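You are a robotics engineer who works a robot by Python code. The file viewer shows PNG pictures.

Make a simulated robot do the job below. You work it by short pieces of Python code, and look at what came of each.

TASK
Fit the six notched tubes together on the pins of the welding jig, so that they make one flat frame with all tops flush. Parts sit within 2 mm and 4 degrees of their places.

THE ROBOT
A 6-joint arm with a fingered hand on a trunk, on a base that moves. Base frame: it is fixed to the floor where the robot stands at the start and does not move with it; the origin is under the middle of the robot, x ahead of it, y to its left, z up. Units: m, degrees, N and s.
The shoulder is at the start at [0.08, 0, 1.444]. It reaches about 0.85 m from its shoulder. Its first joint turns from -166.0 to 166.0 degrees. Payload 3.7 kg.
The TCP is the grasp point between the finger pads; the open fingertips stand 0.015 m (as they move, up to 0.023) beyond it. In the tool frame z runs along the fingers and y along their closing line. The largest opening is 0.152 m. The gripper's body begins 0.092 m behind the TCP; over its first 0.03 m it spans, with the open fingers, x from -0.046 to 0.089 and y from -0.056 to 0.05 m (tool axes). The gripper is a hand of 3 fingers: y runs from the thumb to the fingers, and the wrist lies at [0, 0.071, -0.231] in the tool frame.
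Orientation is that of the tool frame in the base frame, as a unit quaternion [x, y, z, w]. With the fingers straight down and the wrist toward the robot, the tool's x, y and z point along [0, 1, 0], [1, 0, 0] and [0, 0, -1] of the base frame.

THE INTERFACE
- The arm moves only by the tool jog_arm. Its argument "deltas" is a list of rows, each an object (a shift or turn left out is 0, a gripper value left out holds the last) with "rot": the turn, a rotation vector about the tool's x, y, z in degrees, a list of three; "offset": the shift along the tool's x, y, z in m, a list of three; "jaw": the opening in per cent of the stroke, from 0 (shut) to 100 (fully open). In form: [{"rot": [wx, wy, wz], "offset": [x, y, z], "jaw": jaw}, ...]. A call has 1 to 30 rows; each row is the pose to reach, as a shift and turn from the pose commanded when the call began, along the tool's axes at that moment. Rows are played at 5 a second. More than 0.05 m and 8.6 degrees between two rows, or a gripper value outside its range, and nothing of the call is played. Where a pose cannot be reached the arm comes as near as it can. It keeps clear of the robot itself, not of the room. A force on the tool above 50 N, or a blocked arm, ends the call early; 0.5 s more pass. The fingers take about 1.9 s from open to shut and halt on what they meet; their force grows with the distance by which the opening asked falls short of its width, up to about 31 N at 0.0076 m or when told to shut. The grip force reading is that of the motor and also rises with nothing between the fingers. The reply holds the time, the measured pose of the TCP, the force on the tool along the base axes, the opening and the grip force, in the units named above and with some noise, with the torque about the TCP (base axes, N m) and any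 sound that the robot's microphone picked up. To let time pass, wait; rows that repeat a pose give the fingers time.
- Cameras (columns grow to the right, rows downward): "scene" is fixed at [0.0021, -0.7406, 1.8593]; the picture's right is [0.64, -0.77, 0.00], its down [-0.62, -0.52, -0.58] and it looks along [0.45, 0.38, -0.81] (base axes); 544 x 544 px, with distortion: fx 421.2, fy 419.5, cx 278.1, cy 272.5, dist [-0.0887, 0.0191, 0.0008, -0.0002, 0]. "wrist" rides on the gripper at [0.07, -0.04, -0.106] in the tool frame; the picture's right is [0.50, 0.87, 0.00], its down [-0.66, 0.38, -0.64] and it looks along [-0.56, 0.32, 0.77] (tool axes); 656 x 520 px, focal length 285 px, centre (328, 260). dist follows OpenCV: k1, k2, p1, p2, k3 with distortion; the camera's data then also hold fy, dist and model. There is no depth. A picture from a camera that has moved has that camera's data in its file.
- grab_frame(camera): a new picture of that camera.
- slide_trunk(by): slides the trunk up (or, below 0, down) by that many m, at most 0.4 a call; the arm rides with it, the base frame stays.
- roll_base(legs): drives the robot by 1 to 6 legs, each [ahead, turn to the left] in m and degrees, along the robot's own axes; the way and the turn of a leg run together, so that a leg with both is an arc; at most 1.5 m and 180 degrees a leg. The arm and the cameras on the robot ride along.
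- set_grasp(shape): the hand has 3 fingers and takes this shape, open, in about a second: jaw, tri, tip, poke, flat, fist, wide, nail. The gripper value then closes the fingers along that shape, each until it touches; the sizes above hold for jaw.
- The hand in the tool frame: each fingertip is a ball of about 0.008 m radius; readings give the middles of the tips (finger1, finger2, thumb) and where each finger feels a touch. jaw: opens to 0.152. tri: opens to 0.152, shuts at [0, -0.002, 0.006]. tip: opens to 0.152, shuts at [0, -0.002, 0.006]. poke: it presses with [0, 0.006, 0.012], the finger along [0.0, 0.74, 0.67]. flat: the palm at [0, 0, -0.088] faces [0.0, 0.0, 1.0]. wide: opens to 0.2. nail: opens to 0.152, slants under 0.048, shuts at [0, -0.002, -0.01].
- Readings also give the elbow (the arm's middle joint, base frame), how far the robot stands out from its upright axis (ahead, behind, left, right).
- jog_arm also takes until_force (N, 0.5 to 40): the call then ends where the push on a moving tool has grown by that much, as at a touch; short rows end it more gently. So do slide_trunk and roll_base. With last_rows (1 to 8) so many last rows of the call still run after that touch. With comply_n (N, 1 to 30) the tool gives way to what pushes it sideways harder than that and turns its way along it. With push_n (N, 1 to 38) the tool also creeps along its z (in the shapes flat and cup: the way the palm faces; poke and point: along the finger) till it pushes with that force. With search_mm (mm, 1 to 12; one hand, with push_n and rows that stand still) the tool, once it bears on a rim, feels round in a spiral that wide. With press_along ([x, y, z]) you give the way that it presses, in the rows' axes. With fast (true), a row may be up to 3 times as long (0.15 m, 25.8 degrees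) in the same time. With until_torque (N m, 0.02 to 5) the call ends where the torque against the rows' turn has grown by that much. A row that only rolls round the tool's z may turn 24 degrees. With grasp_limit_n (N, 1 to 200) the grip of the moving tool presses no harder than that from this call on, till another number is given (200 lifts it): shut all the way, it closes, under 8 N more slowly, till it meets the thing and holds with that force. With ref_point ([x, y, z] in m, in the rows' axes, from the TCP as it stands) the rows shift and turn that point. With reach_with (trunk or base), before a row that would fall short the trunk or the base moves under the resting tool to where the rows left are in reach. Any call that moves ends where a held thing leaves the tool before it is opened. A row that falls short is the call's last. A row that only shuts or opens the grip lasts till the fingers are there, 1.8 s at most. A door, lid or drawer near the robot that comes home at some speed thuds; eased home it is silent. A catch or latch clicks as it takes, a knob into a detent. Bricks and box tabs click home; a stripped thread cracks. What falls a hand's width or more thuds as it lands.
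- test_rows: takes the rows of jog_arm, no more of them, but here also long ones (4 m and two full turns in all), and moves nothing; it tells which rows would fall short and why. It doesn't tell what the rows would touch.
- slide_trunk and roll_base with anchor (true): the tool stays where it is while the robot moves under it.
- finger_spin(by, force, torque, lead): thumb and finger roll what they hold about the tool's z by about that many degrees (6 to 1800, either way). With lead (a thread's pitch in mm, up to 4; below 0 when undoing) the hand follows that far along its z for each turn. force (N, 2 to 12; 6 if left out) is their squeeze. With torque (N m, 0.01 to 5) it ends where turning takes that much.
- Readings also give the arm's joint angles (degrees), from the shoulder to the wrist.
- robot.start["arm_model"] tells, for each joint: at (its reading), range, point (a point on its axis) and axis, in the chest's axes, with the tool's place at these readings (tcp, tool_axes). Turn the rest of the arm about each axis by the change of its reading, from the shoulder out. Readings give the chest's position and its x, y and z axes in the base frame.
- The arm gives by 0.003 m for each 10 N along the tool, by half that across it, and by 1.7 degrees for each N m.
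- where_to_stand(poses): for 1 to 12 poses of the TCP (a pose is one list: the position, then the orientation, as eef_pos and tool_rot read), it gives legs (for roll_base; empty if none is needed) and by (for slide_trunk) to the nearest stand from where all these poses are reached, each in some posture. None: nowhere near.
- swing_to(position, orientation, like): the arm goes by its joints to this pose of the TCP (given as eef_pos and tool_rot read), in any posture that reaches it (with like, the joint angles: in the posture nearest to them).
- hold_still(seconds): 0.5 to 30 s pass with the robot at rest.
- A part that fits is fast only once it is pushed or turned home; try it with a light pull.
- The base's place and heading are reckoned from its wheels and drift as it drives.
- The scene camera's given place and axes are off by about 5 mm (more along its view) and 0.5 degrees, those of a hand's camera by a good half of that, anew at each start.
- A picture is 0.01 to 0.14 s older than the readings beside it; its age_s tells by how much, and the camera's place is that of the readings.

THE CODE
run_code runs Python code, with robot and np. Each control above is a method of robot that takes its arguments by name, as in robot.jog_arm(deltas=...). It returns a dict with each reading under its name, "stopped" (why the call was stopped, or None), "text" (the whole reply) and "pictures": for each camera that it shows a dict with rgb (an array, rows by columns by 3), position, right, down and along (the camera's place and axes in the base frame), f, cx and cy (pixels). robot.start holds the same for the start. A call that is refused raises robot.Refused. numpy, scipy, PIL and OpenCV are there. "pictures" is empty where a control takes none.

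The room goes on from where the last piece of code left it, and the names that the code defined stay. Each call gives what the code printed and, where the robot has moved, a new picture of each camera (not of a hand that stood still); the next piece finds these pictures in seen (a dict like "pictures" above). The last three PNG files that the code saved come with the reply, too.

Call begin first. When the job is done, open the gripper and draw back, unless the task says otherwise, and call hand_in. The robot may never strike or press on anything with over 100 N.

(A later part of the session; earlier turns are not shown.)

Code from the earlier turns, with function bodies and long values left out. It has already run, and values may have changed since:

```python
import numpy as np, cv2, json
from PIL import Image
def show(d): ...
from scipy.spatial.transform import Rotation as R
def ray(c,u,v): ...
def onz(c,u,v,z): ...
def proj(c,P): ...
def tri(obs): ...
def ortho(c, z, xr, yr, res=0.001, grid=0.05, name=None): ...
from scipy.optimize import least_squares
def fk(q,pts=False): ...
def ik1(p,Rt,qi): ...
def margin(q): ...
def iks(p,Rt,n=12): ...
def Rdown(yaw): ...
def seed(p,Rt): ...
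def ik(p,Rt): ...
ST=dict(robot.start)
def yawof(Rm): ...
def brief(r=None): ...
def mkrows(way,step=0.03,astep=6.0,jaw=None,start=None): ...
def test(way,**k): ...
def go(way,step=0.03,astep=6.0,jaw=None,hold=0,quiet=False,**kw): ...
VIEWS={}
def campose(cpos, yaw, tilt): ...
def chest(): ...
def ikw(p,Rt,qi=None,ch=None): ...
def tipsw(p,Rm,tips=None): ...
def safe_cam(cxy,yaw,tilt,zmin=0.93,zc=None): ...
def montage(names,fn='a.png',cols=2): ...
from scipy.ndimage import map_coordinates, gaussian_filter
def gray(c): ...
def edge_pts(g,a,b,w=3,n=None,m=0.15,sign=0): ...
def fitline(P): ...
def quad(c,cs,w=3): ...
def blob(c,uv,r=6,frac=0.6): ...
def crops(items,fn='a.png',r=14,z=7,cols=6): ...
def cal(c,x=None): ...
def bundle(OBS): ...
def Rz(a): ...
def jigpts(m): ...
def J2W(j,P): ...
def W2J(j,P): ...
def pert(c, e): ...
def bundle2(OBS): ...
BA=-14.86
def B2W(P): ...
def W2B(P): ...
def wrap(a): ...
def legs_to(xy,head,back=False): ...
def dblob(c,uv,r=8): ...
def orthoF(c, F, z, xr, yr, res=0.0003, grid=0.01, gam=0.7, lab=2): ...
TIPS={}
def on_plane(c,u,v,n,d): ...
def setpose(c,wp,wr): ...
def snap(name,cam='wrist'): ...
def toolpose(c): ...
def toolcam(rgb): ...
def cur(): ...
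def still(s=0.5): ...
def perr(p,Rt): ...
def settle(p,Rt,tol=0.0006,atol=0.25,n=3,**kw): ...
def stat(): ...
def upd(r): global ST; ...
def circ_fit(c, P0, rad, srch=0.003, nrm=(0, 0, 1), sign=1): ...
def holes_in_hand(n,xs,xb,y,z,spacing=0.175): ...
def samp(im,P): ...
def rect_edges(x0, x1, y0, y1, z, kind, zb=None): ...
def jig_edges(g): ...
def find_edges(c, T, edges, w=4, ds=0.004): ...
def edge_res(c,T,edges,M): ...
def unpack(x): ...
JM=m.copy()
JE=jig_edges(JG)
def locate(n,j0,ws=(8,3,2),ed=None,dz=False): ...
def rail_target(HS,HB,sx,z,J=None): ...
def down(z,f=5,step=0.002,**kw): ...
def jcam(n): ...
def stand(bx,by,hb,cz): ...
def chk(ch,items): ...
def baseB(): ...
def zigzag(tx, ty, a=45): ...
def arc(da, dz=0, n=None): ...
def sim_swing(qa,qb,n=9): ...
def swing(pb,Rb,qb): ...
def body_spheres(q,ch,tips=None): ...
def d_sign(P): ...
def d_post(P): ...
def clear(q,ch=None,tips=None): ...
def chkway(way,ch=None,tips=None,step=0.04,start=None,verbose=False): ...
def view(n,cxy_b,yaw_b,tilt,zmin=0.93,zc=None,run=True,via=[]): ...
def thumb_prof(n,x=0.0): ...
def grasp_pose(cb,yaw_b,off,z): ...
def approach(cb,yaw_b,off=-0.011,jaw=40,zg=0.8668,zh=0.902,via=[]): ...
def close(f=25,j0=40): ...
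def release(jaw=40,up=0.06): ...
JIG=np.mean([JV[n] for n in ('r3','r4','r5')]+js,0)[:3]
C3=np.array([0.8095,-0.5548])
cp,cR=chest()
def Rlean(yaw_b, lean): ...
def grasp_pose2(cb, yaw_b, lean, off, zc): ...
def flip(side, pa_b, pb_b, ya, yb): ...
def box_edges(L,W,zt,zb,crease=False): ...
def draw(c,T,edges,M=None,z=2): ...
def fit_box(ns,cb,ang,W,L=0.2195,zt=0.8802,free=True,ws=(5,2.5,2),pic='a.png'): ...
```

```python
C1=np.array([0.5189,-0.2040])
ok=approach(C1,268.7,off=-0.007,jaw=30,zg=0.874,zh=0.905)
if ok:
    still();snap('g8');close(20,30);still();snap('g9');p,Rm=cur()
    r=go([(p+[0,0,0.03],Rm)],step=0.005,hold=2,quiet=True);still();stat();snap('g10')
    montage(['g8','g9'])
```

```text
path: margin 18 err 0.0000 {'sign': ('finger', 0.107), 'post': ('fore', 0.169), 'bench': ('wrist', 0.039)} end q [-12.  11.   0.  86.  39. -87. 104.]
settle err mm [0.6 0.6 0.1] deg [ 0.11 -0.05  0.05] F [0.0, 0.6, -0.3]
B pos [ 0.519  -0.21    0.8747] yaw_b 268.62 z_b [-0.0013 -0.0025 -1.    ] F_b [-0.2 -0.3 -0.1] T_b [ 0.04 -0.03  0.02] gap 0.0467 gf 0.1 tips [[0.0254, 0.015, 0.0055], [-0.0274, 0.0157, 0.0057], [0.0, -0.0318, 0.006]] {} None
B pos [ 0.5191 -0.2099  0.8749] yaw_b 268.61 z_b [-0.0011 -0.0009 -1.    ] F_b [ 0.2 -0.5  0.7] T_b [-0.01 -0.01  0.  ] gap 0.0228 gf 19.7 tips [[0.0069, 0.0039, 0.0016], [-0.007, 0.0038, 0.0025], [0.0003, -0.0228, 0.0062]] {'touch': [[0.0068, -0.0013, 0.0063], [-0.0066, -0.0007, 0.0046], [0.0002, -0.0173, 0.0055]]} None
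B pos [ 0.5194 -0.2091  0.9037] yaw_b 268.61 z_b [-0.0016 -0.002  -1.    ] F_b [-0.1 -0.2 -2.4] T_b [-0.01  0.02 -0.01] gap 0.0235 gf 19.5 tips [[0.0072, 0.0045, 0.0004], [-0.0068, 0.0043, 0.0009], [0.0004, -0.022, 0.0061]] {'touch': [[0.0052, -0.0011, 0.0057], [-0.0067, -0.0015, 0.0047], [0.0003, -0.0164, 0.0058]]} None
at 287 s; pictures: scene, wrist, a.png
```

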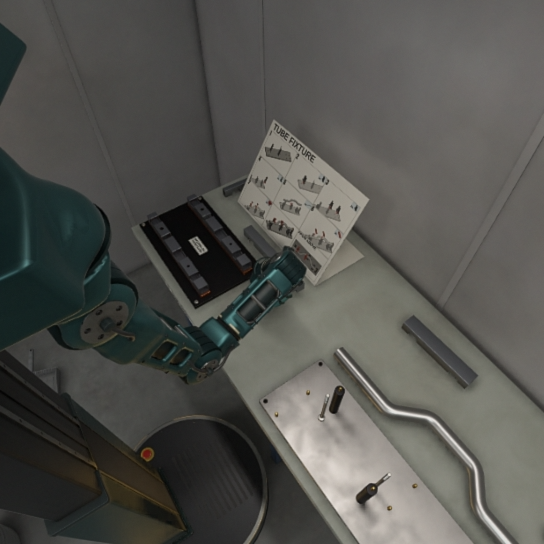

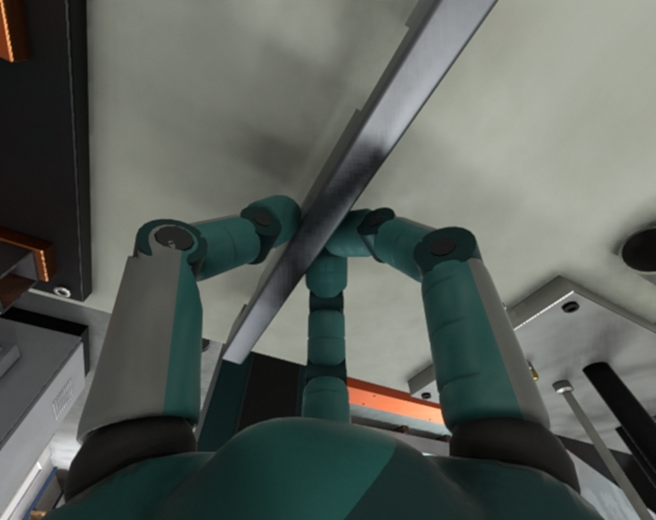

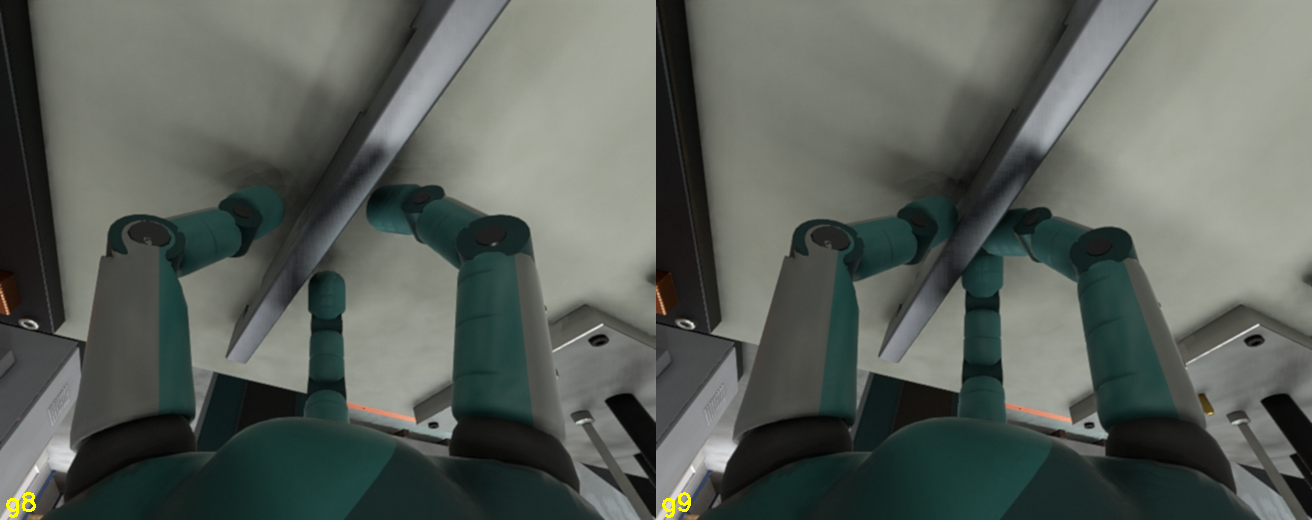

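```python
FL=np.diag([1.,-1,-1])
def upcam(rgb):
    # wrist camera in the tool frame turned so that z is up: (x, -y, -z)
    c=toolcam(rgb);d=dict(c)
    for k in ('position','right','down','along'): d[k]=FL@c[k]
    return d
def TH(x):
    Rm=R.from_euler('ZYX',[x[3],x[4],x[5]],degrees=True).as_matrix();return lambda P:np.array(P,float)@Rm.T+x[:3]
def notch_x(n,x,W):
    # the notch's two sides on the face toward the camera, in the tube's frame
    c=upcam(VIEWS[n]['rgb']);g=gray(VIEWS[n]);T=TH(x);xs=np.arange(0.04,0.10,0.0001);v=0
    for z in (-0.021,-0.023,-0.025,-0.027):
        uv=proj(c,T(np.stack([xs,np.full_like(xs,W/2),np.full_like(xs,z)],1)));v=v+map_coordinates(g,[uv[:,1],uv[:,0]],order=1)
    gr=np.abs(np.gradient(gaussian_filter(v,3)));out=[]
    for x0 in (0.0543,0.0857):
        k=np.where(np.abs(xs-x0)<0.004)[0];i=k[np.argmax(gr[k])];out.append((round(xs[i],4),round(gr[i],1)))
    return out
def fit_hand(n,x0,W,L=0.2195,ws=(5,2.5,2),pic='a.png',sd=(0.003,0.01,0.0004,3,0.3,0.3)):
    c=upcam(VIEWS[n]['rgb']);x0=np.array(x0,float);x=x0.copy();ed=box_edges(L,W,0,-0.0295)
    for w in ws:
        M=find_edges(c,TH(x),ed,w,0.002)
        s=least_squares(lambda x:np.r_[0.5*edge_res(c,TH(x),ed,M),(x-x0)/np.array(sd)],x,loss='soft_l1',f_scale=0.3,x_scale='jac');x=s.x
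    print(n,'xyz mm',np.round(x[:3]*1000,1),'yaw,pitch,roll',np.round(x[3:],2),'med %.2f'%np.median(np.abs(s.fun)),len(M),'notch',notch_x(n,x,W))
    if pic: Image.fromarray(draw(c,TH(x),ed,M,3)[:1250,500:1800]).save(pic)
    return x
for n,y in (('g8',0.006),('g9',0.009),('g10',0.009)): XH=fit_hand(n,[0,y,0.0053,0,0,0],0.014)
p,Rm=toolpose(VIEWS['g8']);print('from bench fit',FL@Rm.T@(B2W((*C1,0.8802))-p))
```

```text
g8 xyz mm [-0.8  7.7  5.2] yaw,pitch,roll [ 0.25  0.22 -0.85] med 0.13 169 notch [(np.float64(0.0551), np.float64(4.0)), (np.float64(0.0817), np.float64(1.2))]
g9 xyz mm [-0.8  9.8  5.3] yaw,pitch,roll [ 0.22  0.21 -1.07] med 0.12 131 notch [(np.float64(0.0552), np.float64(5.9)), (np.float64(0.0859), np.float64(1.4))]
g10 xyz mm [-3.  10.1  5.3] yaw,pitch,roll [ 0.11  0.   -2.18] med 0.06 138 notch [(np.float64(0.0572), np.float64(11.5)), (np.float64(0.0871), np.float64(15.7))]
from bench fit [-0.0001  0.0059  0.0054]
at 287 s; pictures: a.png
```

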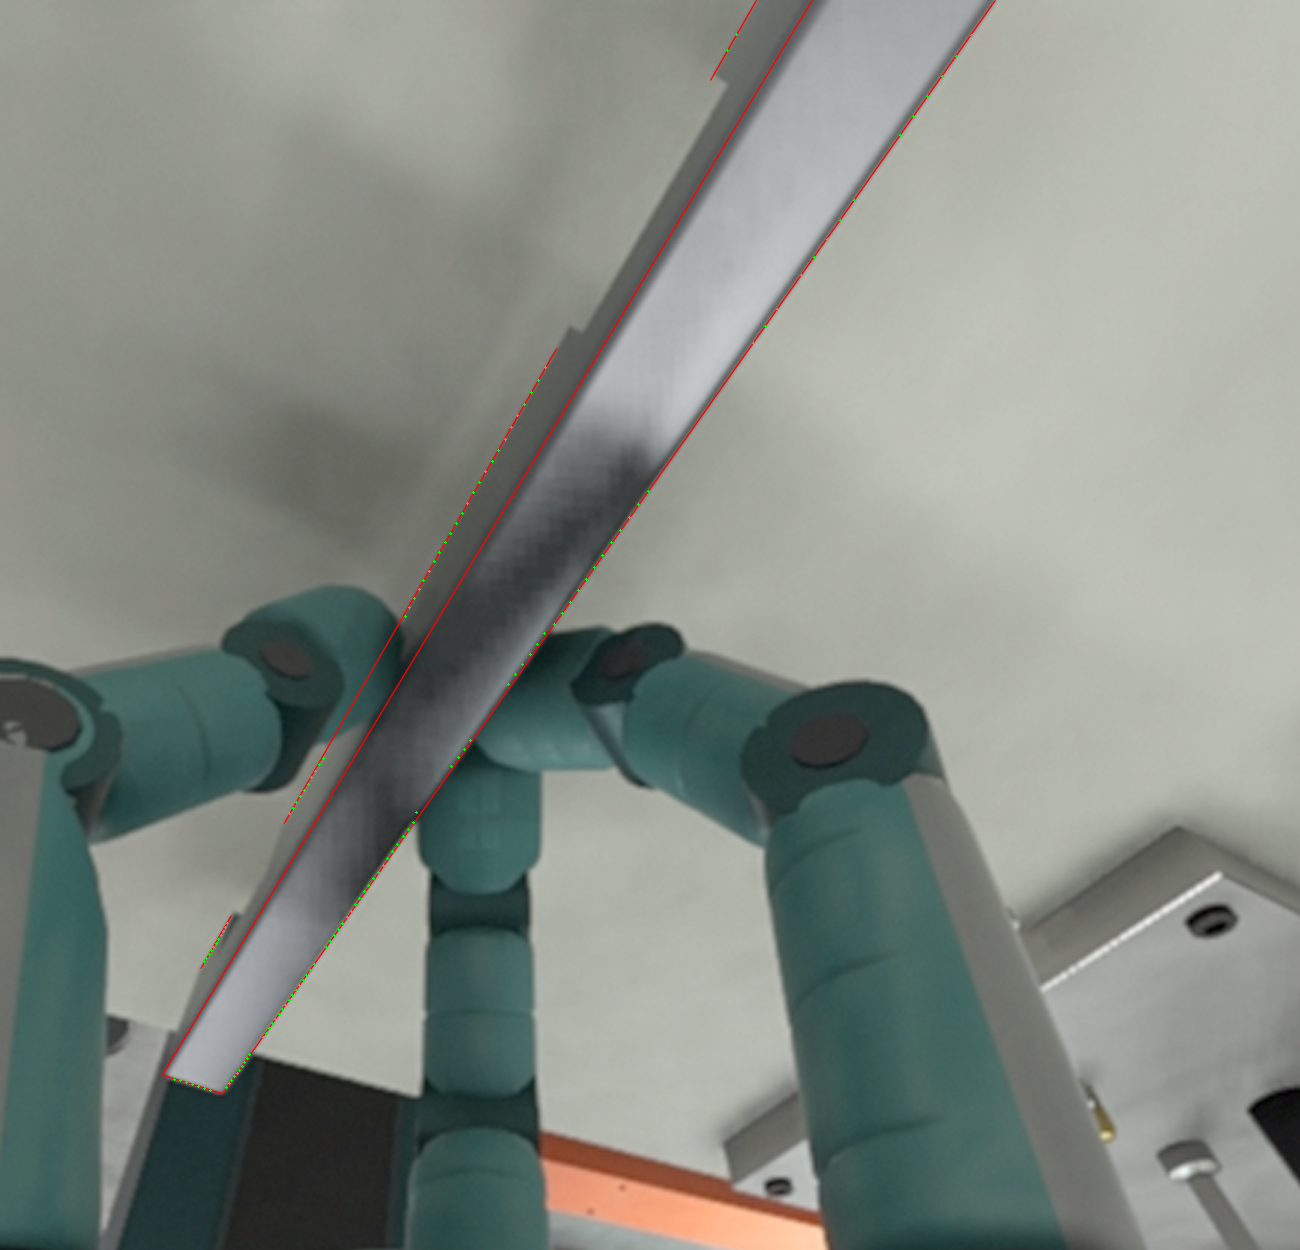

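```python
def fit_hand2(n,x0,W,L=0.2195,pic='a.png'):
    x=np.array(x0,float);c=upcam(VIEWS[n]['rgb']);ed=box_edges(L,W,0,-0.0295);xp=x.copy();sd=np.array([0.0002,0.01,0.0005,3,2,1.0])
    for w in (5,2.5,2):
        nx=notch_x(n,x,W)
        if min(nx[0][1],nx[1][1])>4: xp[0]=x[0]+(nx[0][0]+nx[1][0])/2-0.07
        M=find_edges(c,TH(x),ed,w,0.002)
        s=least_squares(lambda x:np.r_[edge_res(c,TH(x),ed,M)*0.5,(x-xp)/sd],x,loss='soft_l1',f_scale=0.3,x_scale='jac');x=s.x
    print(n,'xyz mm',np.round(x[:3]*1000,1),'yaw,pitch,roll',np.round(x[3:],2),'med %.2f'%np.median(np.abs(s.fun)),len(M),'notch',np.array(notch_x(n,x,W)).tolist())
    if pic: Image.fromarray(draw(c,TH(x),ed,M,2)).save(pic)
    return x
XH=fit_hand2('g10',[-0.0008,0.010,0.0053,0,0,0],0.014,pic=None)
def cross_target(XH,ny,zbot,J=None,level=0.6,sgn=1):
    # tool pose that puts the tube's bottom centre over the notch; sgn=+1: tool x along the jig's +X
    J=JIG if J is None else J
    Rh=FL@R.from_euler('ZYX',[XH[3],XH[4]*level,XH[5]*level],degrees=True).as_matrix()
    Rt=Rz(J[2]+(0 if sgn>0 else 180))@Rh.T
    pb=FL@TH(XH)([0,0,-0.0295]);return J2W(J,[0,ny,zbot])-Rt@pb,Rt
pt,Rt=cross_target(XH,0.055,0.93);print(W2B(pt),yawof(Rt)-BA,W2B(Rt[:,2]))
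way=[(B2W((0.51,-0.20,0.965)),Rdown(269+BA)),(B2W((0.47,-0.05,0.99)),Rdown(270+BA)),(B2W((0.462,0.06,1.02)),Rdown(271+BA))]
ok,w=chkway(way)
if ok:
    r=go(way,step=0.015,quiet=True);upd(robot.slide_trunk(by=-0.065));stat()
    ok,w=chkway([(pt,Rt),(pt-[0,0,0.06],Rt)])
    if ok: go([(pt,Rt)],step=0.012,hold=2,quiet=True);still();stat();snap('i1');js=[locate('i1',JIG)];XH=fit_hand2('i1',XH,0.014)
```

```text
g10 xyz mm [-0.6 10.2  5.4] yaw,pitch,roll [-0.08  0.59 -2.37] med 0.09 139 notch [[0.055, 11.8], [0.085, 15.5]]
[0.4623 0.1546 0.9539] -88.93924217340329 [ 0.0058  0.0249 -0.9997]
path: margin 13 err 0.0000 {'sign': ('finger', 0.146), 'post': ('fore', 0.182), 'bench': ('wrist', 0.099)} end q [-49.  31.   0.  86.  26. -86. 143.]
B pos [0.46   0.0589 0.9568] yaw_b 271.13 z_b [-0.0002  0.0038 -1.    ] F_b [ 0.2  0.7 -2. ] T_b [-0.02 -0.01  0.01] gap 0.0234 gf 20.4 tips [[0.0072, 0.0045, 0.0004], [-0.0068, 0.0043, 0.0009], [0.0004, -0.022, 0.0061]] {'touch': [[0.0056, -0.0005, 0.006], [-0.0063, -0.0013, 0.0051], [-0.0005, -0.017, 0.0054]]} None
path: margin 29 err 0.0000 {'sign': ('finger', 0.166), 'post': ('upper', 0.309), 'bench': ('wrist', 0.059)} end q [-55.  45.   0.  45.  27. -57. 136.]
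B pos [0.4617 0.1526 0.9525] yaw_b 271.11 z_b [ 0.0057  0.0233 -0.9997] F_b [-0.1  0.3 -2.2] T_b [-0.01  0.01  0.  ] gap 0.0234 gf 19.9 tips [[0.0072, 0.0045, 0.0004], [-0.0068, 0.0043, 0.0009], [0.0004, -0.022, 0.0061]] {'touch': [[0.0052, -0.0001, 0.0064], [-0.0043, -0.0007, 0.005], [-0.0002, -0.0166, 0.0057]]} None
i1 n 51 med 0.10 centre_b [0.4616 0.1083] ang 0.82 dz 0.0003 sd [0.21 0.59 0.27 0.41]
i1 xyz mm [-2.9 10.7  5.3] yaw,pitch,roll [ 0.12 -0.35 -2.82] med 0.21 128 notch [[0.0564, 5.0], [0.0837, 27.5]]
at 297 s; pictures: scene, wrist, a.png
```

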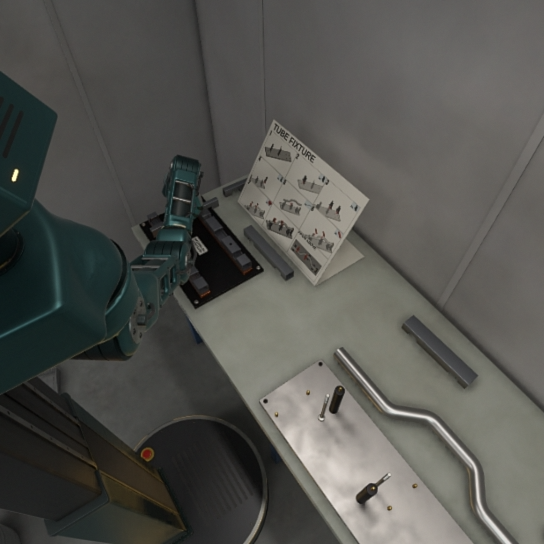

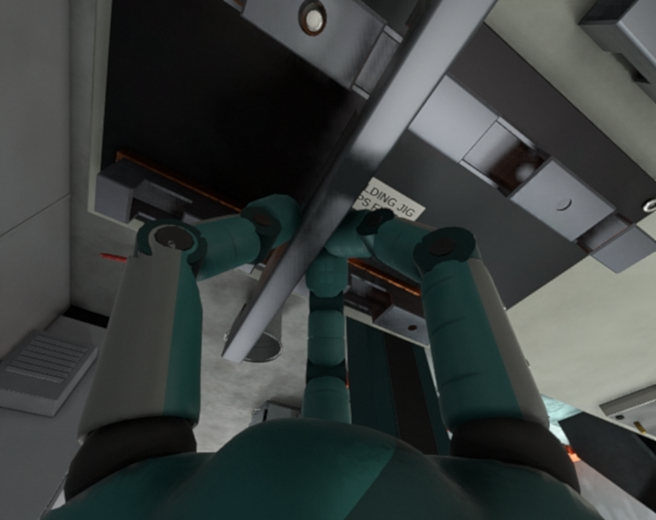

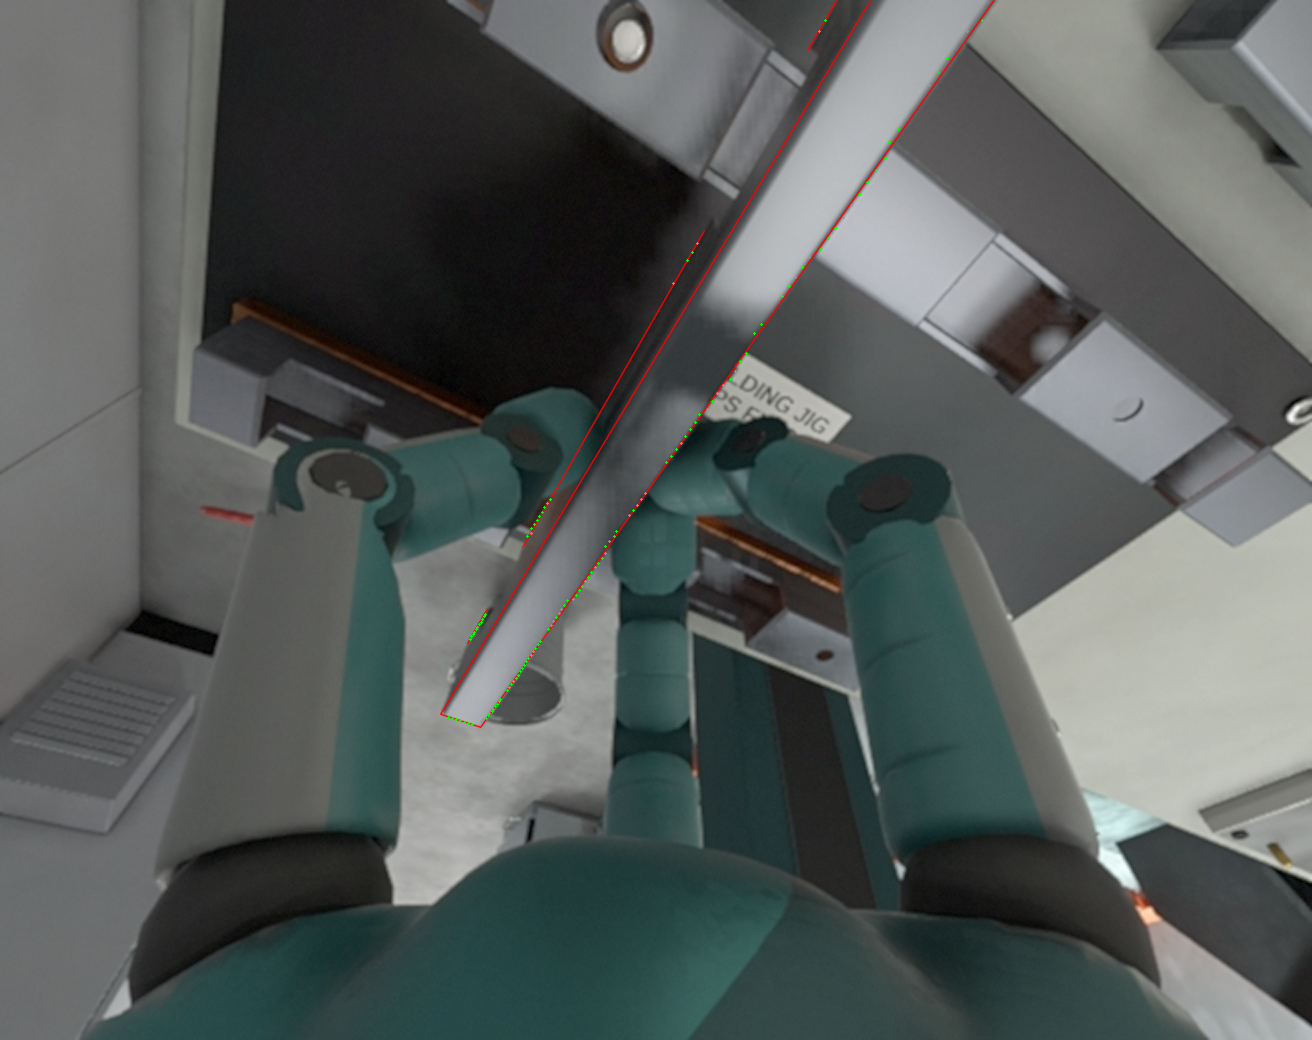

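```python
def fit_hand3(n,x0,W,L=0.2195,pic=None):
    x=np.array(x0,float);c=upcam(VIEWS[n]['rgb']);ed=box_edges(L,W,0,-0.0295);xp=x.copy();sd=np.array([0.0001,0.003,0.0004,2,1.5,1.0])
    for w in (3,2):
        M=find_edges(c,TH(x),ed,w,0.002)
        s=least_squares(lambda x:np.r_[edge_res(c,TH(x),ed,M)*0.5,(x-xp)/sd],x,loss='soft_l1',f_scale=0.3,x_scale='jac');x=s.x
    print(n,'xyz mm',np.round(x[:3]*1000,1),'yaw,pitch,roll',np.round(x[3:],2),'med %.2f'%np.median(np.abs(s.fun)),len(M))
    if pic: Image.fromarray(draw(c,TH(x),ed,M,2)).save(pic)
    return x
NOT=[(-0.125,0.022),(-0.030,0.042),(0.055,0.017),(0.135,0.032)]
def rail_edges(hw=0.0144,z=0.9013):
    b=[-0.1697]+[v for y,w in NOT for v in (y-w/2,y+w/2)]+[0.1697];E=[]
    for sx in (0.07,-0.07):
        for i in range(5): E+=rect_edges(sx-hw,sx+hw,b[2*i],b[2*i+1],z,'any')
    return E
RE=rail_edges()
def tube_in_jig(n,XH,J):
    p,Rm=toolpose(VIEWS[n]);f=lambda P:W2J(J,p+Rm@FL@TH(XH)(P))-[0,0,J[3] if len(J)>3 else 0]
    a,b=f([0.07,0,-0.0295]),f([-0.07,0,-0.0295]);print('tube bottom at the joints mm',np.round(a*1000,1),np.round(b*1000,1));return a,b
def overlay(n,J,XH,W,ny,fn='a.png',hy=0.07):
    res=0.00016;xr=(-0.10,0.10);yr=(ny-hy,ny+hy);im=orthoF(cal(VIEWS[n]),J,0.9013+(J[3] if len(J)>3 else 0),xr,yr,res)
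    px=lambda P:(int(round((P[0]-xr[0])/res)),int(round((yr[1]-P[1])/res)))
    for A,B,*_ in RE:
        for t in np.linspace(0,1,12): cv2.circle(im,px(A+(B-A)*t),1,(0,255,0),-1)
    for sx in (0.07,-0.07):
        for y,r in ((JM[7],0.006),(JM[8],0.004)): cv2.circle(im,px((sx,y)),int(r/res),(0,255,0),1)
    p,Rm=toolpose(VIEWS[n]);f=lambda P:W2J(J,p+Rm@FL@TH(XH)(P))
    for a,b in ((-0.11,-0.0855),(-0.0545,0.0545),(0.0855,0.11)):
        cv2.polylines(im,[np.array([px(f([x,y,-0.0295])) for x,y in ((a,-W/2),(b,-W/2),(b,W/2),(a,W/2))])],True,(255,0,0),1)
    Image.fromarray(im).save(fn)
XH=fit_hand3('i1',[-0.0006,0.0102,0.0054,-0.08,0.59,-2.37],0.014)
pt,Rt=cross_target(XH,0.055,0.9055);go([(pt,Rt)],step=0.006,hold=2,quiet=True);settle(pt,Rt,tol=0.0004,atol=0.25);still();stat();snap('i2')
XH=fit_hand3('i2',XH,0.014);j2=locate('i2',JIG,ws=(3,2),ed=JE+RE)
for J in (JIG,j2): tube_in_jig('i2',XH,J)
overlay('i2',j2,XH,0.014,0.055)
```

```text
i1 xyz mm [-0.6 10.7  5.4] yaw,pitch,roll [-0.08  0.26 -2.78] med 0.23 122
settle err mm [ 0.5  1.2 -0.3] deg [ 0.2  -0.18 -0.11] F [1.4, 0.5, -2.1]
B pos [0.4617 0.1532 0.9297] yaw_b 271.12 z_b [-0.0013  0.0278 -0.9996] F_b [-0.1  0.1 -2.6] T_b [0.   0.02 0.01] gap 0.0234 gf 19.7 tips [[0.0072, 0.0045, 0.0004], [-0.0068, 0.0043, 0.0009], [0.0004, -0.022, 0.0061]] {'touch': [[0.0048, -0.0008, 0.0059], [-0.005, -0.0007, 0.0047], [0.0001, -0.0167, 0.0058]]} None
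i2 xyz mm [-0.6 10.8  5.4] yaw,pitch,roll [-0.05  0.25 -3.14] med 0.21 130
i2 n 165 med 0.34 centre_b [0.462  0.1096] ang 0.92 dz 0.0001 sd [0.13 0.19 0.06 0.16]
tube bottom at the joints mm [ 69.5  54.  905.6] [-70.5  53.8 906.3]
tube bottom at the joints mm [ 69.7  53.7 905.5] [-70.3  53.3 906.2]
at 301 s; pictures: scene, wrist, a.png
```

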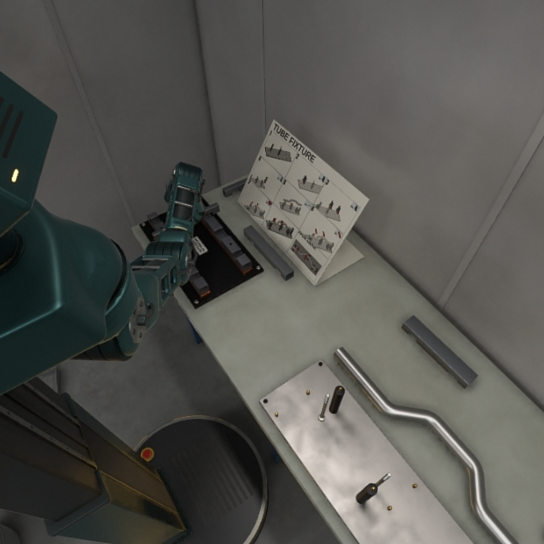

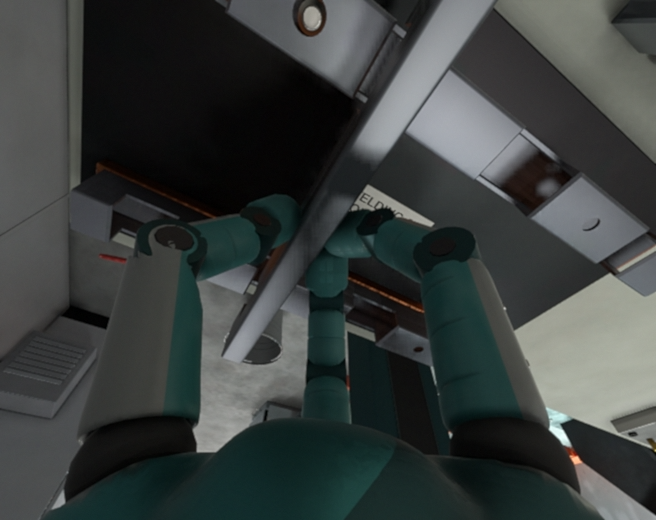

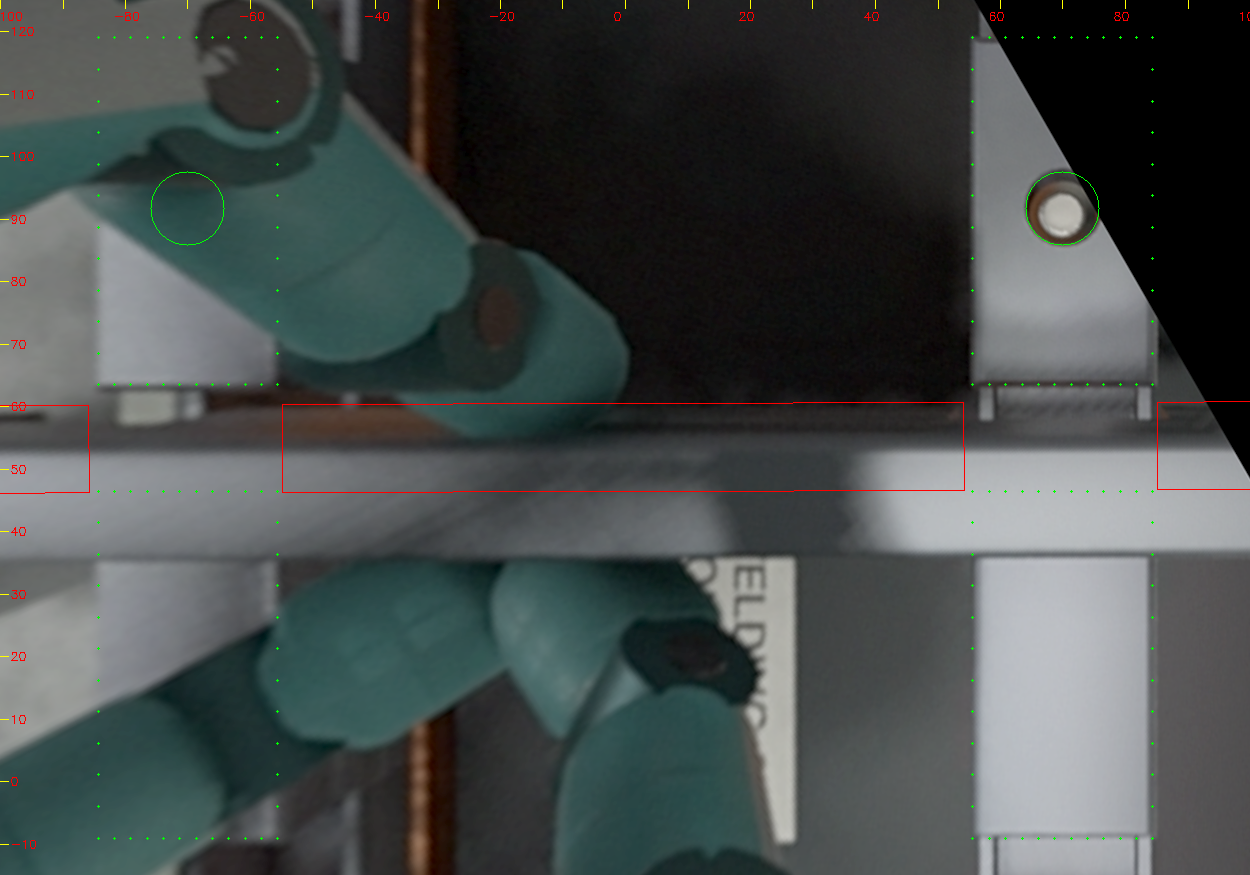

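```python
def nudge(d,dyaw=0,hold=2,**kw):
    p,Rm=cur();o=Rm.T@(Rz(JIG[2])@np.array(d,float));rv=Rm.T@np.array([0,0,dyaw],float)
    return upd(robot.jog_arm(deltas=[{'offset':[float(x) for x in o],'rot':[float(x) for x in rv]}]*(hold+1),**kw))
def check(n,W,ny,pic=True):
    global XH
    still();snap(n);XH=fit_hand3(n,XH,W);J=locate(n,JIG,ws=(3,2),ed=JE+RE);tube_in_jig(n,XH,JIG);a,b=tube_in_jig(n,XH,J)
    if pic: overlay(n,J,XH,W,ny)
    return a,b
nudge((0.0005,0.0011,-0.002));a,b=check('i3',0.014,0.055)
if abs(a[1]-0.0547)<0.0007 and abs(b[1]-0.0547)<0.0008:
    r=down(0.917,3,0.001);a,b=check('i4',0.014,0.055)
```

```text
i3 xyz mm [-0.6 10.8  5.4] yaw,pitch,roll [-0.    0.28 -3.29] med 0.19 126
i3 n 157 med 0.41 centre_b [0.4621 0.1094] ang 0.99 dz 0.0006 sd [0.12 0.16 0.07 0.16]
tube bottom at the joints mm [ 70.   55.  904.8] [-70.   54.6 905.4]
tube bottom at the joints mm [ 70.2  54.7 904.2] [-69.8  54.4 904.8]
B pos [0.4623 0.1553 0.9169] yaw_b 271.18 z_b [ 0.0003  0.0261 -0.9997] F_b [ 0.3  0.3 -1.9] T_b [-0.05 -0.01  0.  ] gap 0.0233 gf 19.9 tips [[0.0072, 0.0045, 0.0004], [-0.0068, 0.0043, 0.0009], [0.0004, -0.022, 0.0061]] {'touch': [[0.0046, -0.0008, 0.0045], [-0.0052, -0.0011, 0.005], [0.0006, -0.018, 0.006]]} None
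i4 xyz mm [-0.6 10.8  5.4] yaw,pitch,roll [ 0.11  0.15 -3.13] med 0.15 138
i4 n 167 med 0.33 centre_b [0.4621 0.1095] ang 0.97 dz 0.0004 sd [0.07 0.1  0.05 0.12]
tube bottom at the joints mm [ 70.2  56.4 893.3] [-69.8  55.6 893.4]
tube bottom at the joints mm [ 70.4  56.1 892.9] [-69.6  55.3 893. ]
at 306 s; pictures: scene, wrist, a.png
```

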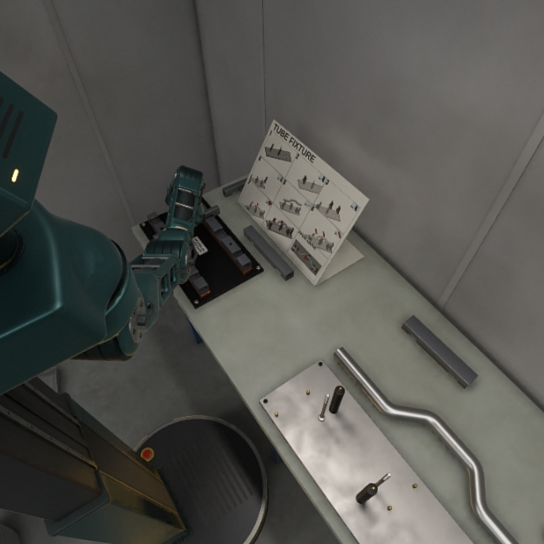

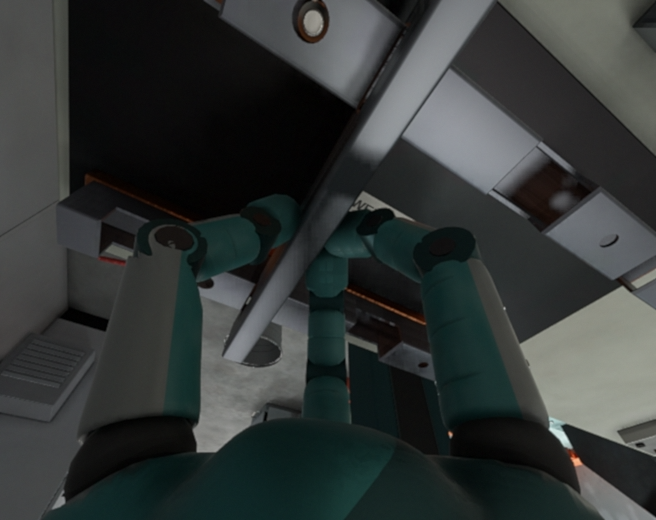

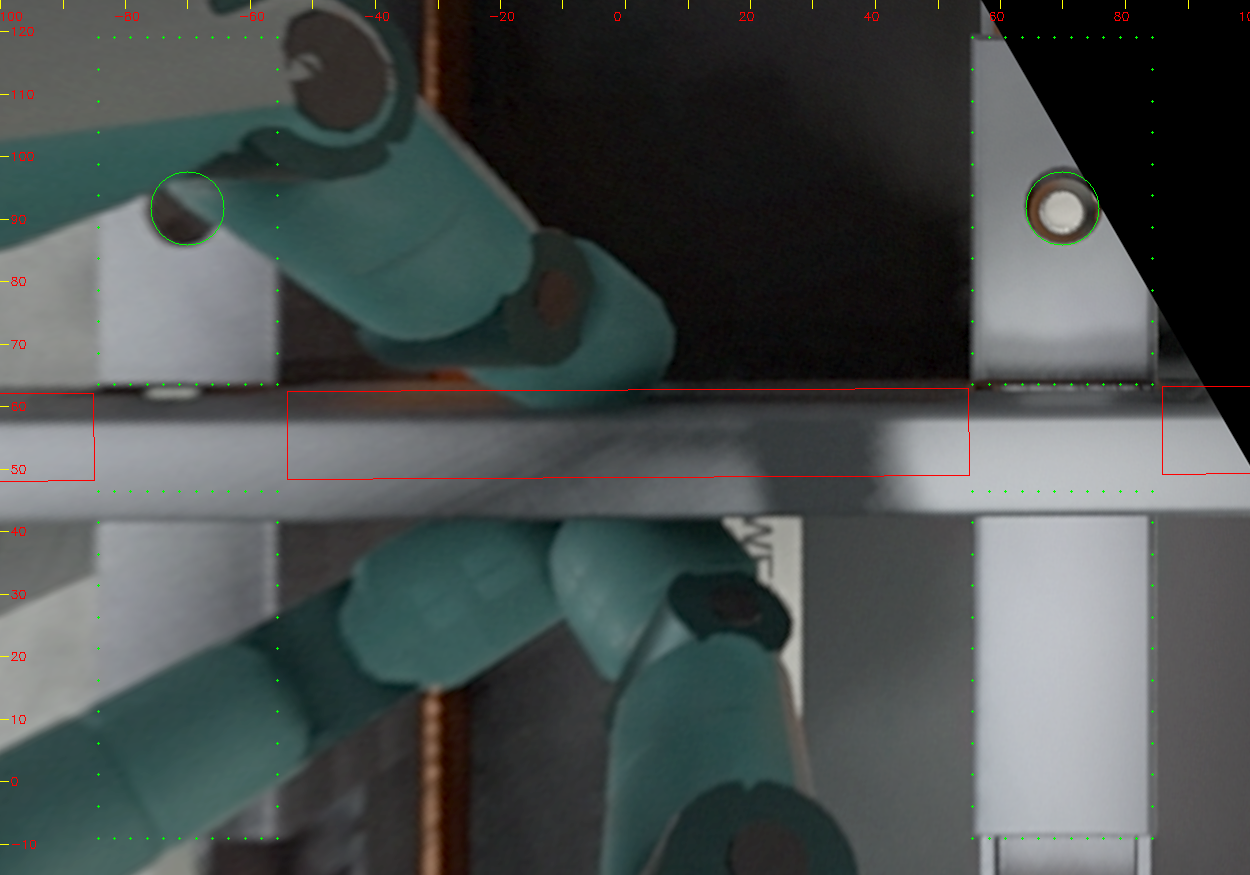

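```python
nudge((-0.0001,-0.0007,-0.001));r=down(0.904,4,0.001);still();stat()
if not r['stopped']: r=down(0.892,6,0.001)
a,b=check('i5',0.014,0.055)
```

```text
B pos [0.4632 0.1548 0.9038] yaw_b 271.12 z_b [-0.0011  0.0301 -0.9995] F_b [ 0.2  1.  -1. ] T_b [-0.    0.05  0.01] gap 0.023 gf 19.8 tips [[0.0072, 0.0045, 0.0004], [-0.0068, 0.0043, 0.0009], [0.0004, -0.022, 0.0061]] {'touch': [[0.0054, -0.0007, 0.0053], [-0.0052, -0.0017, 0.0054], [-0.0003, -0.0174, 0.0061]]} None
B pos [0.4625 0.1538 0.9033] yaw_b 271.16 z_b [-0.0014  0.0275 -0.9996] F_b [ 0.2  0.7 -1.5] T_b [-0.02  0.01 -0.01] gap 0.023 gf 19.9 tips [[0.0072, 0.0045, 0.0004], [-0.0068, 0.0043, 0.0009], [0.0004, -0.022, 0.0061]] {'touch': [[0.0047, -0.0012, 0.0052], [-0.0053, -0.0002, 0.0048], [-0.0004, -0.0165, 0.0061]]} None
B pos [0.4621 0.154  0.8961] yaw_b 271.20 z_b [ 0.0026  0.0295 -0.9996] F_b [-0.9  0.3 -1.3] T_b [ 0.   -0.05 -0.01] gap 0.023 gf 19.8 tips [[0.0057, 0.004, 0.0014], [-0.0063, 0.0036, 0.0006], [0.0004, -0.022, 0.0061]] {'touch': [[0.0044, -0.0013, 0.0053], [-0.0051, -0.0008, 0.006], [0.0002, -0.0174, 0.007]]} stopped in row 12: the force on the tool changed by as much as was asked; the commanded pose now lies on the row's line, as far along as the tool got
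i5 xyz mm [-0.6 10.9  5.4] yaw,pitch,roll [ 0.04  0.56 -3.17] med 0.14 120
i5 n 142 med 0.40 centre_b [0.4618 0.1095] ang 1.11 dz 0.0004 sd [0.1  0.12 0.06 0.12]
tube bottom at the joints mm [ 69.6  55.2 871.8] [-70.4  54.5 872.9]
tube bottom at the joints mm [ 70.3  54.7 871.4] [-69.7  54.3 872.5]
at 314 s; pictures: scene, wrist, a.png
```

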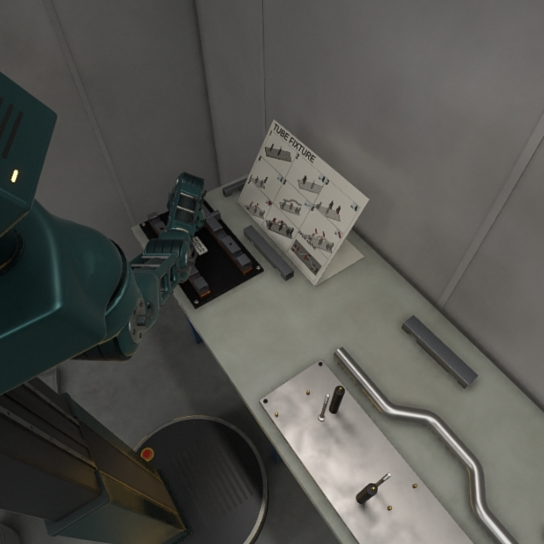

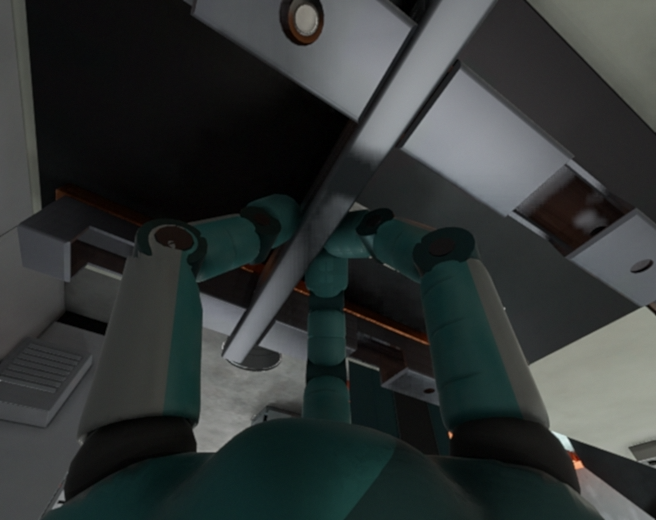

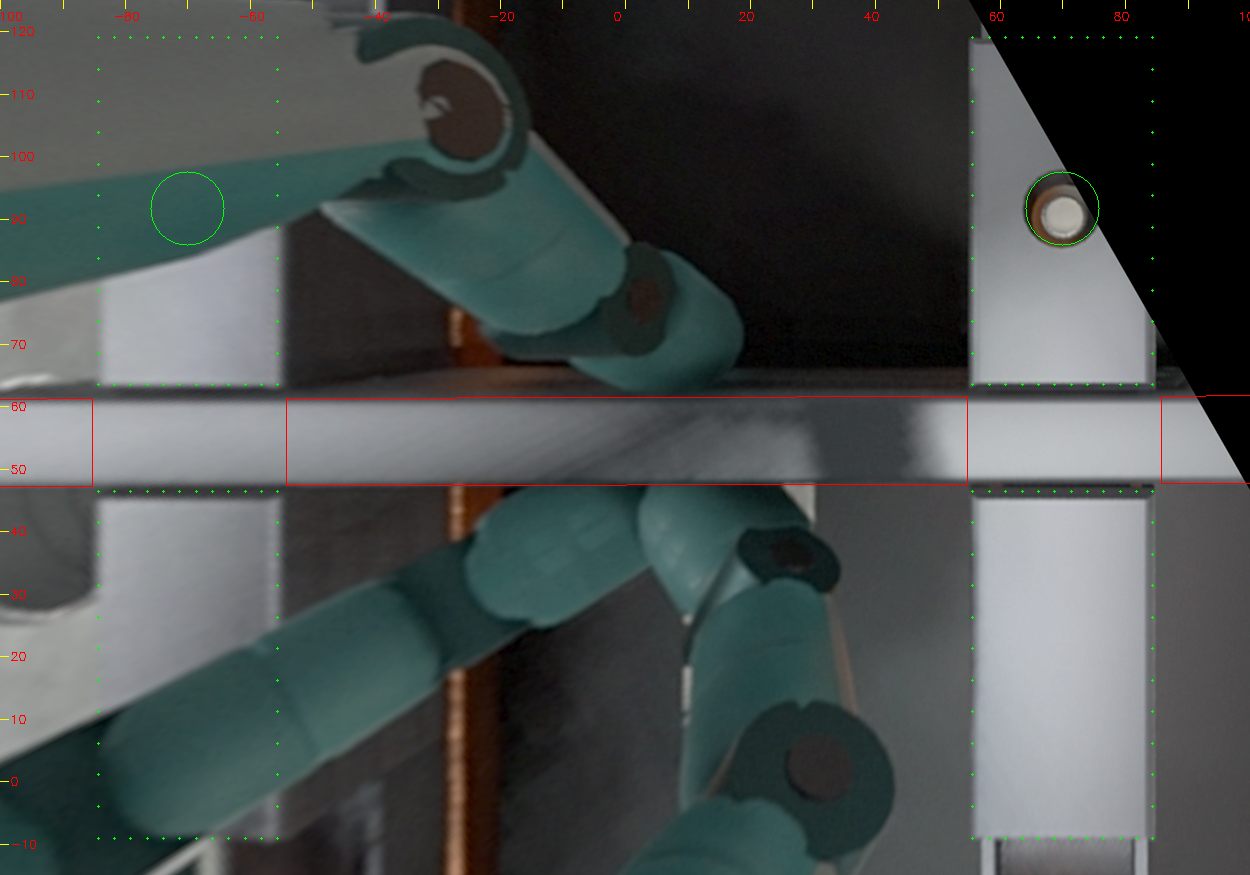

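```python
release(28,0.05)
upd(robot.slide_trunk(by=float(1.465-chest()[0][2])))
way=[(B2W((0.42,0.0,1.06)),Rdown(262+BA))];ok,w=chkway(way)
if ok:
    go(way,quiet=True);print(baseB())
    legs=zigzag(0.06,-0.09);print(legs)
    r=upd(robot.roll_base(legs=legs));print(baseB(),r['stopped']);stat()
```

```text
B pos [0.4641 0.1538 0.8962] yaw_b 271.19 z_b [ 0.0008  0.029  -0.9996] F_b [-0.1  0.1 -0.1] T_b [ 0.03 -0.03  0.01] gap 0.044 gf 0.1 tips [[0.026, 0.0151, 0.0061], [-0.0264, 0.0148, 0.0061], [-0.0006, -0.0305, 0.0059]] {} None
path: margin 18 err 0.0000 {'sign': ('finger', 0.248), 'post': ('upper', 0.289), 'bench': ('upper', 0.186)} end q [-49.  20.   0. 108.  21. -93. 154.]
[ 0.08   -0.3519 -0.4243]
[[0, -44.57573439458727], [-0.1993904573060177, 0], [0, 90.0], [0.17105546846860523, 0], [0, -45.0]]
[ 0.059  -0.0836  0.0275] None
B pos [0.3959 0.2714 1.0591] yaw_b 262.20 z_b [ 0.004   0.0007 -1.    ] F_b [0.4 0.3 0.1] T_b [-0.01  0.02  0.01] gap 0.044 gf 0.1 tips [[0.026, 0.0151, 0.0061], [-0.0264, 0.0148, 0.0061], [-0.0006, -0.0305, 0.0059]] {} None
at 331 s; pictures: scene, wrist
```

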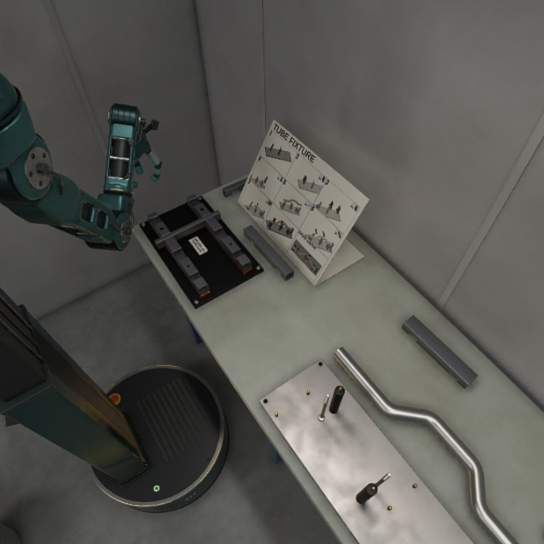

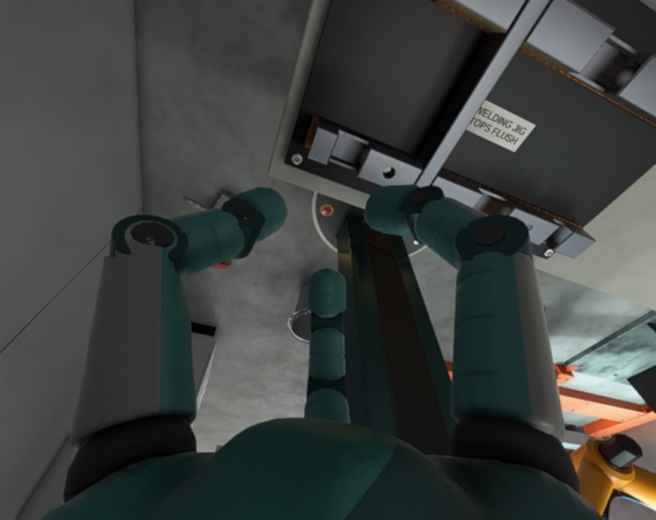

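```python
still();snap('s1');j=locate('s1',JIG,ws=(14,6,3,2));JIG=j[:3]
upd(robot.jog_arm(deltas=[{'jaw':100}]))
upd(robot.slide_trunk(by=-0.05))
view('d1',(0.58,0.25),250,50,0.96,via=[(B2W((0.50,0.26,1.02)),Rdown(255+BA))])
view('d2',(0.60,0.30),225,60,0.95)
montage([n for n in ['d1','d2'] if n in VIEWS])
```

```text
s1 n 79 med 0.10 centre_b [0.4622 0.1137] ang 0.88 dz -0.0000 sd [0.23 0.56 0.13 0.45]
d1 tcp_b [0.6089 0.2554 1.0357]
path: margin 19 err 0.0000 {'sign': ('finger', 0.12), 'post': ('upper', 0.491), 'bench': ('upper', 0.123)} end q [-41.  14.   0.  97.   7. -36. 130.]
d2 tcp_b [0.6498 0.287  1.0333]
path: margin 0 err 0.0365 {'sign': ('finger', 0.114), 'post': ('upper', 0.503), 'bench': ('upper', 0.127)} end q [-48.  26.   0.  77. -42. -33. 172.]
not run
at 338 s; pictures: scene, wrist, a.png
```

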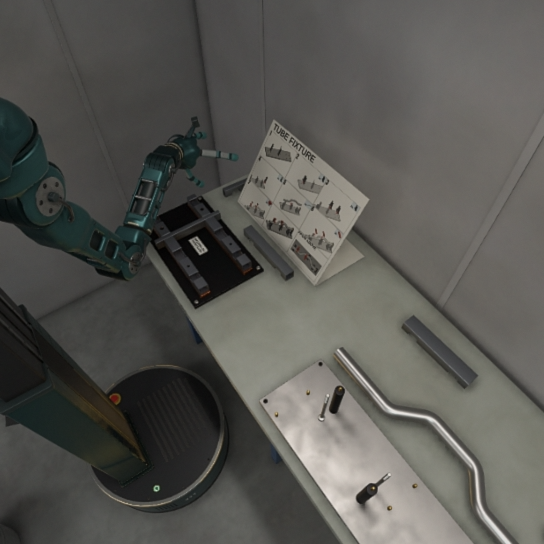

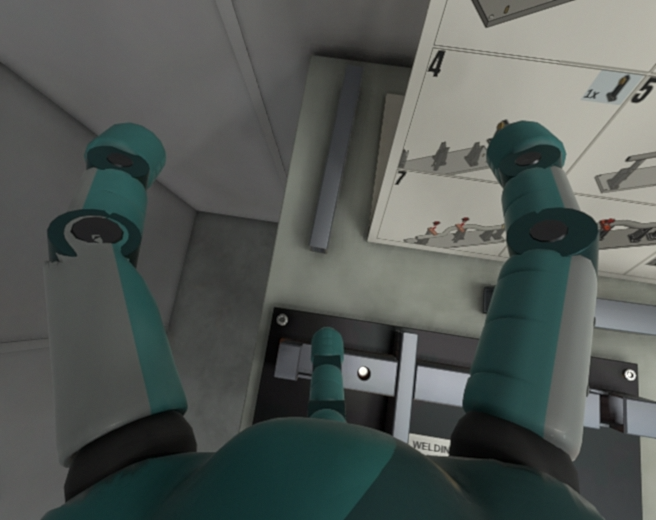

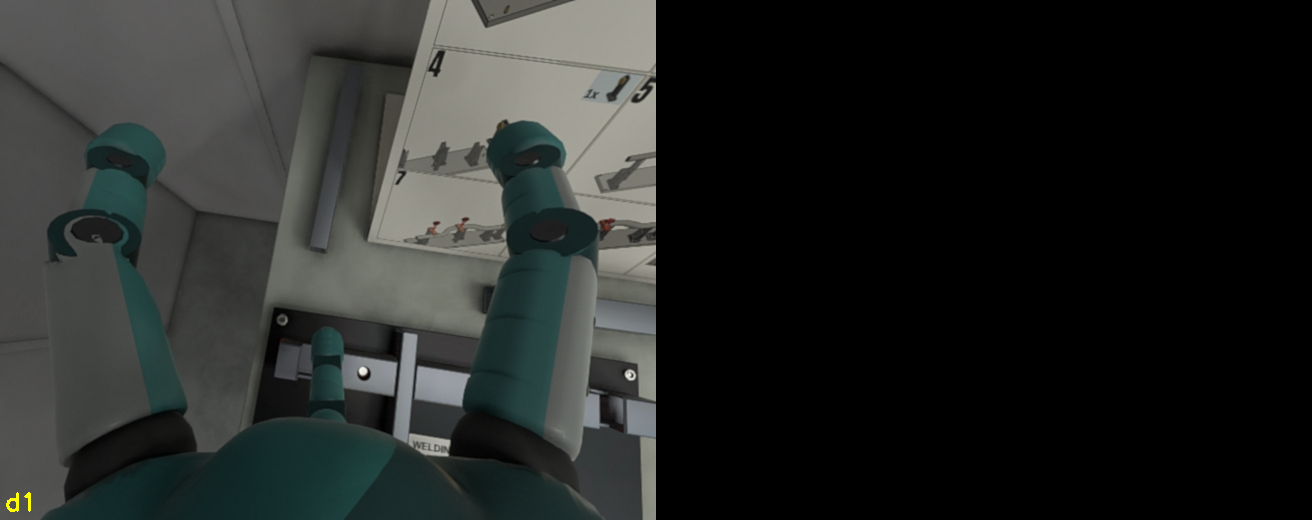

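```python
c=cal(VIEWS['d1']);j=locate('d1',JIG)
a=W2B(onz(c,318.5,248,0.8802));b=W2B(onz(c,355,62,0.8802));print(a,b,np.linalg.norm(a-b))
x4=fit_box(['d1'],(a+b)[:2]/2,np.degrees(np.arctan2(*(b-a)[1::-1])),0.019,pic='a.png')
print('sign BL',W2B(onz(c,368,241,0.854)),'base back',W2B(onz(c,386,94,0.853)),'bench corner',W2B(onz(c,312,56,0.8505)),'edge',W2B(onz(c,266,295,0.8505)))
n=B2W((0.245,0,-0.163));n/=np.linalg.norm(n);print('sign edge',W2B(on_plane(c,431,2,n,n@onz(c,368,241,0.854))))
print('floor corner',W2B(onz(c,197,211,0)),W2B(onz(c,276,222,0)),W2B(onz(c,168,335,0)))
```

```text
d1 n 31 med 0.06 centre_b [0.4612 0.1134] ang 0.83 dz -0.0001 sd [0.42 0.61 0.23 0.56]
[0.6388 0.2671 0.8802] [0.8639 0.2636 0.8802] 0.22515241409160477
['d1'] centre [0.756  0.2664] ang -1.32 L 0.2203 W 0.0162 med 0.09 [73]
sign BL [0.6616 0.2153 0.854 ] base back [0.8519 0.2201 0.853 ] bench corner [0.893  0.3213 0.8505] edge [0.5831 0.317  0.8505]
sign edge [0.7732 0.2162 1.0217]
floor corner [0.8957 0.8676 0.    ] [0.9045 0.5244 0.    ] [0.3753 0.8542 0.    ]
at 338 s; pictures: a.png
```

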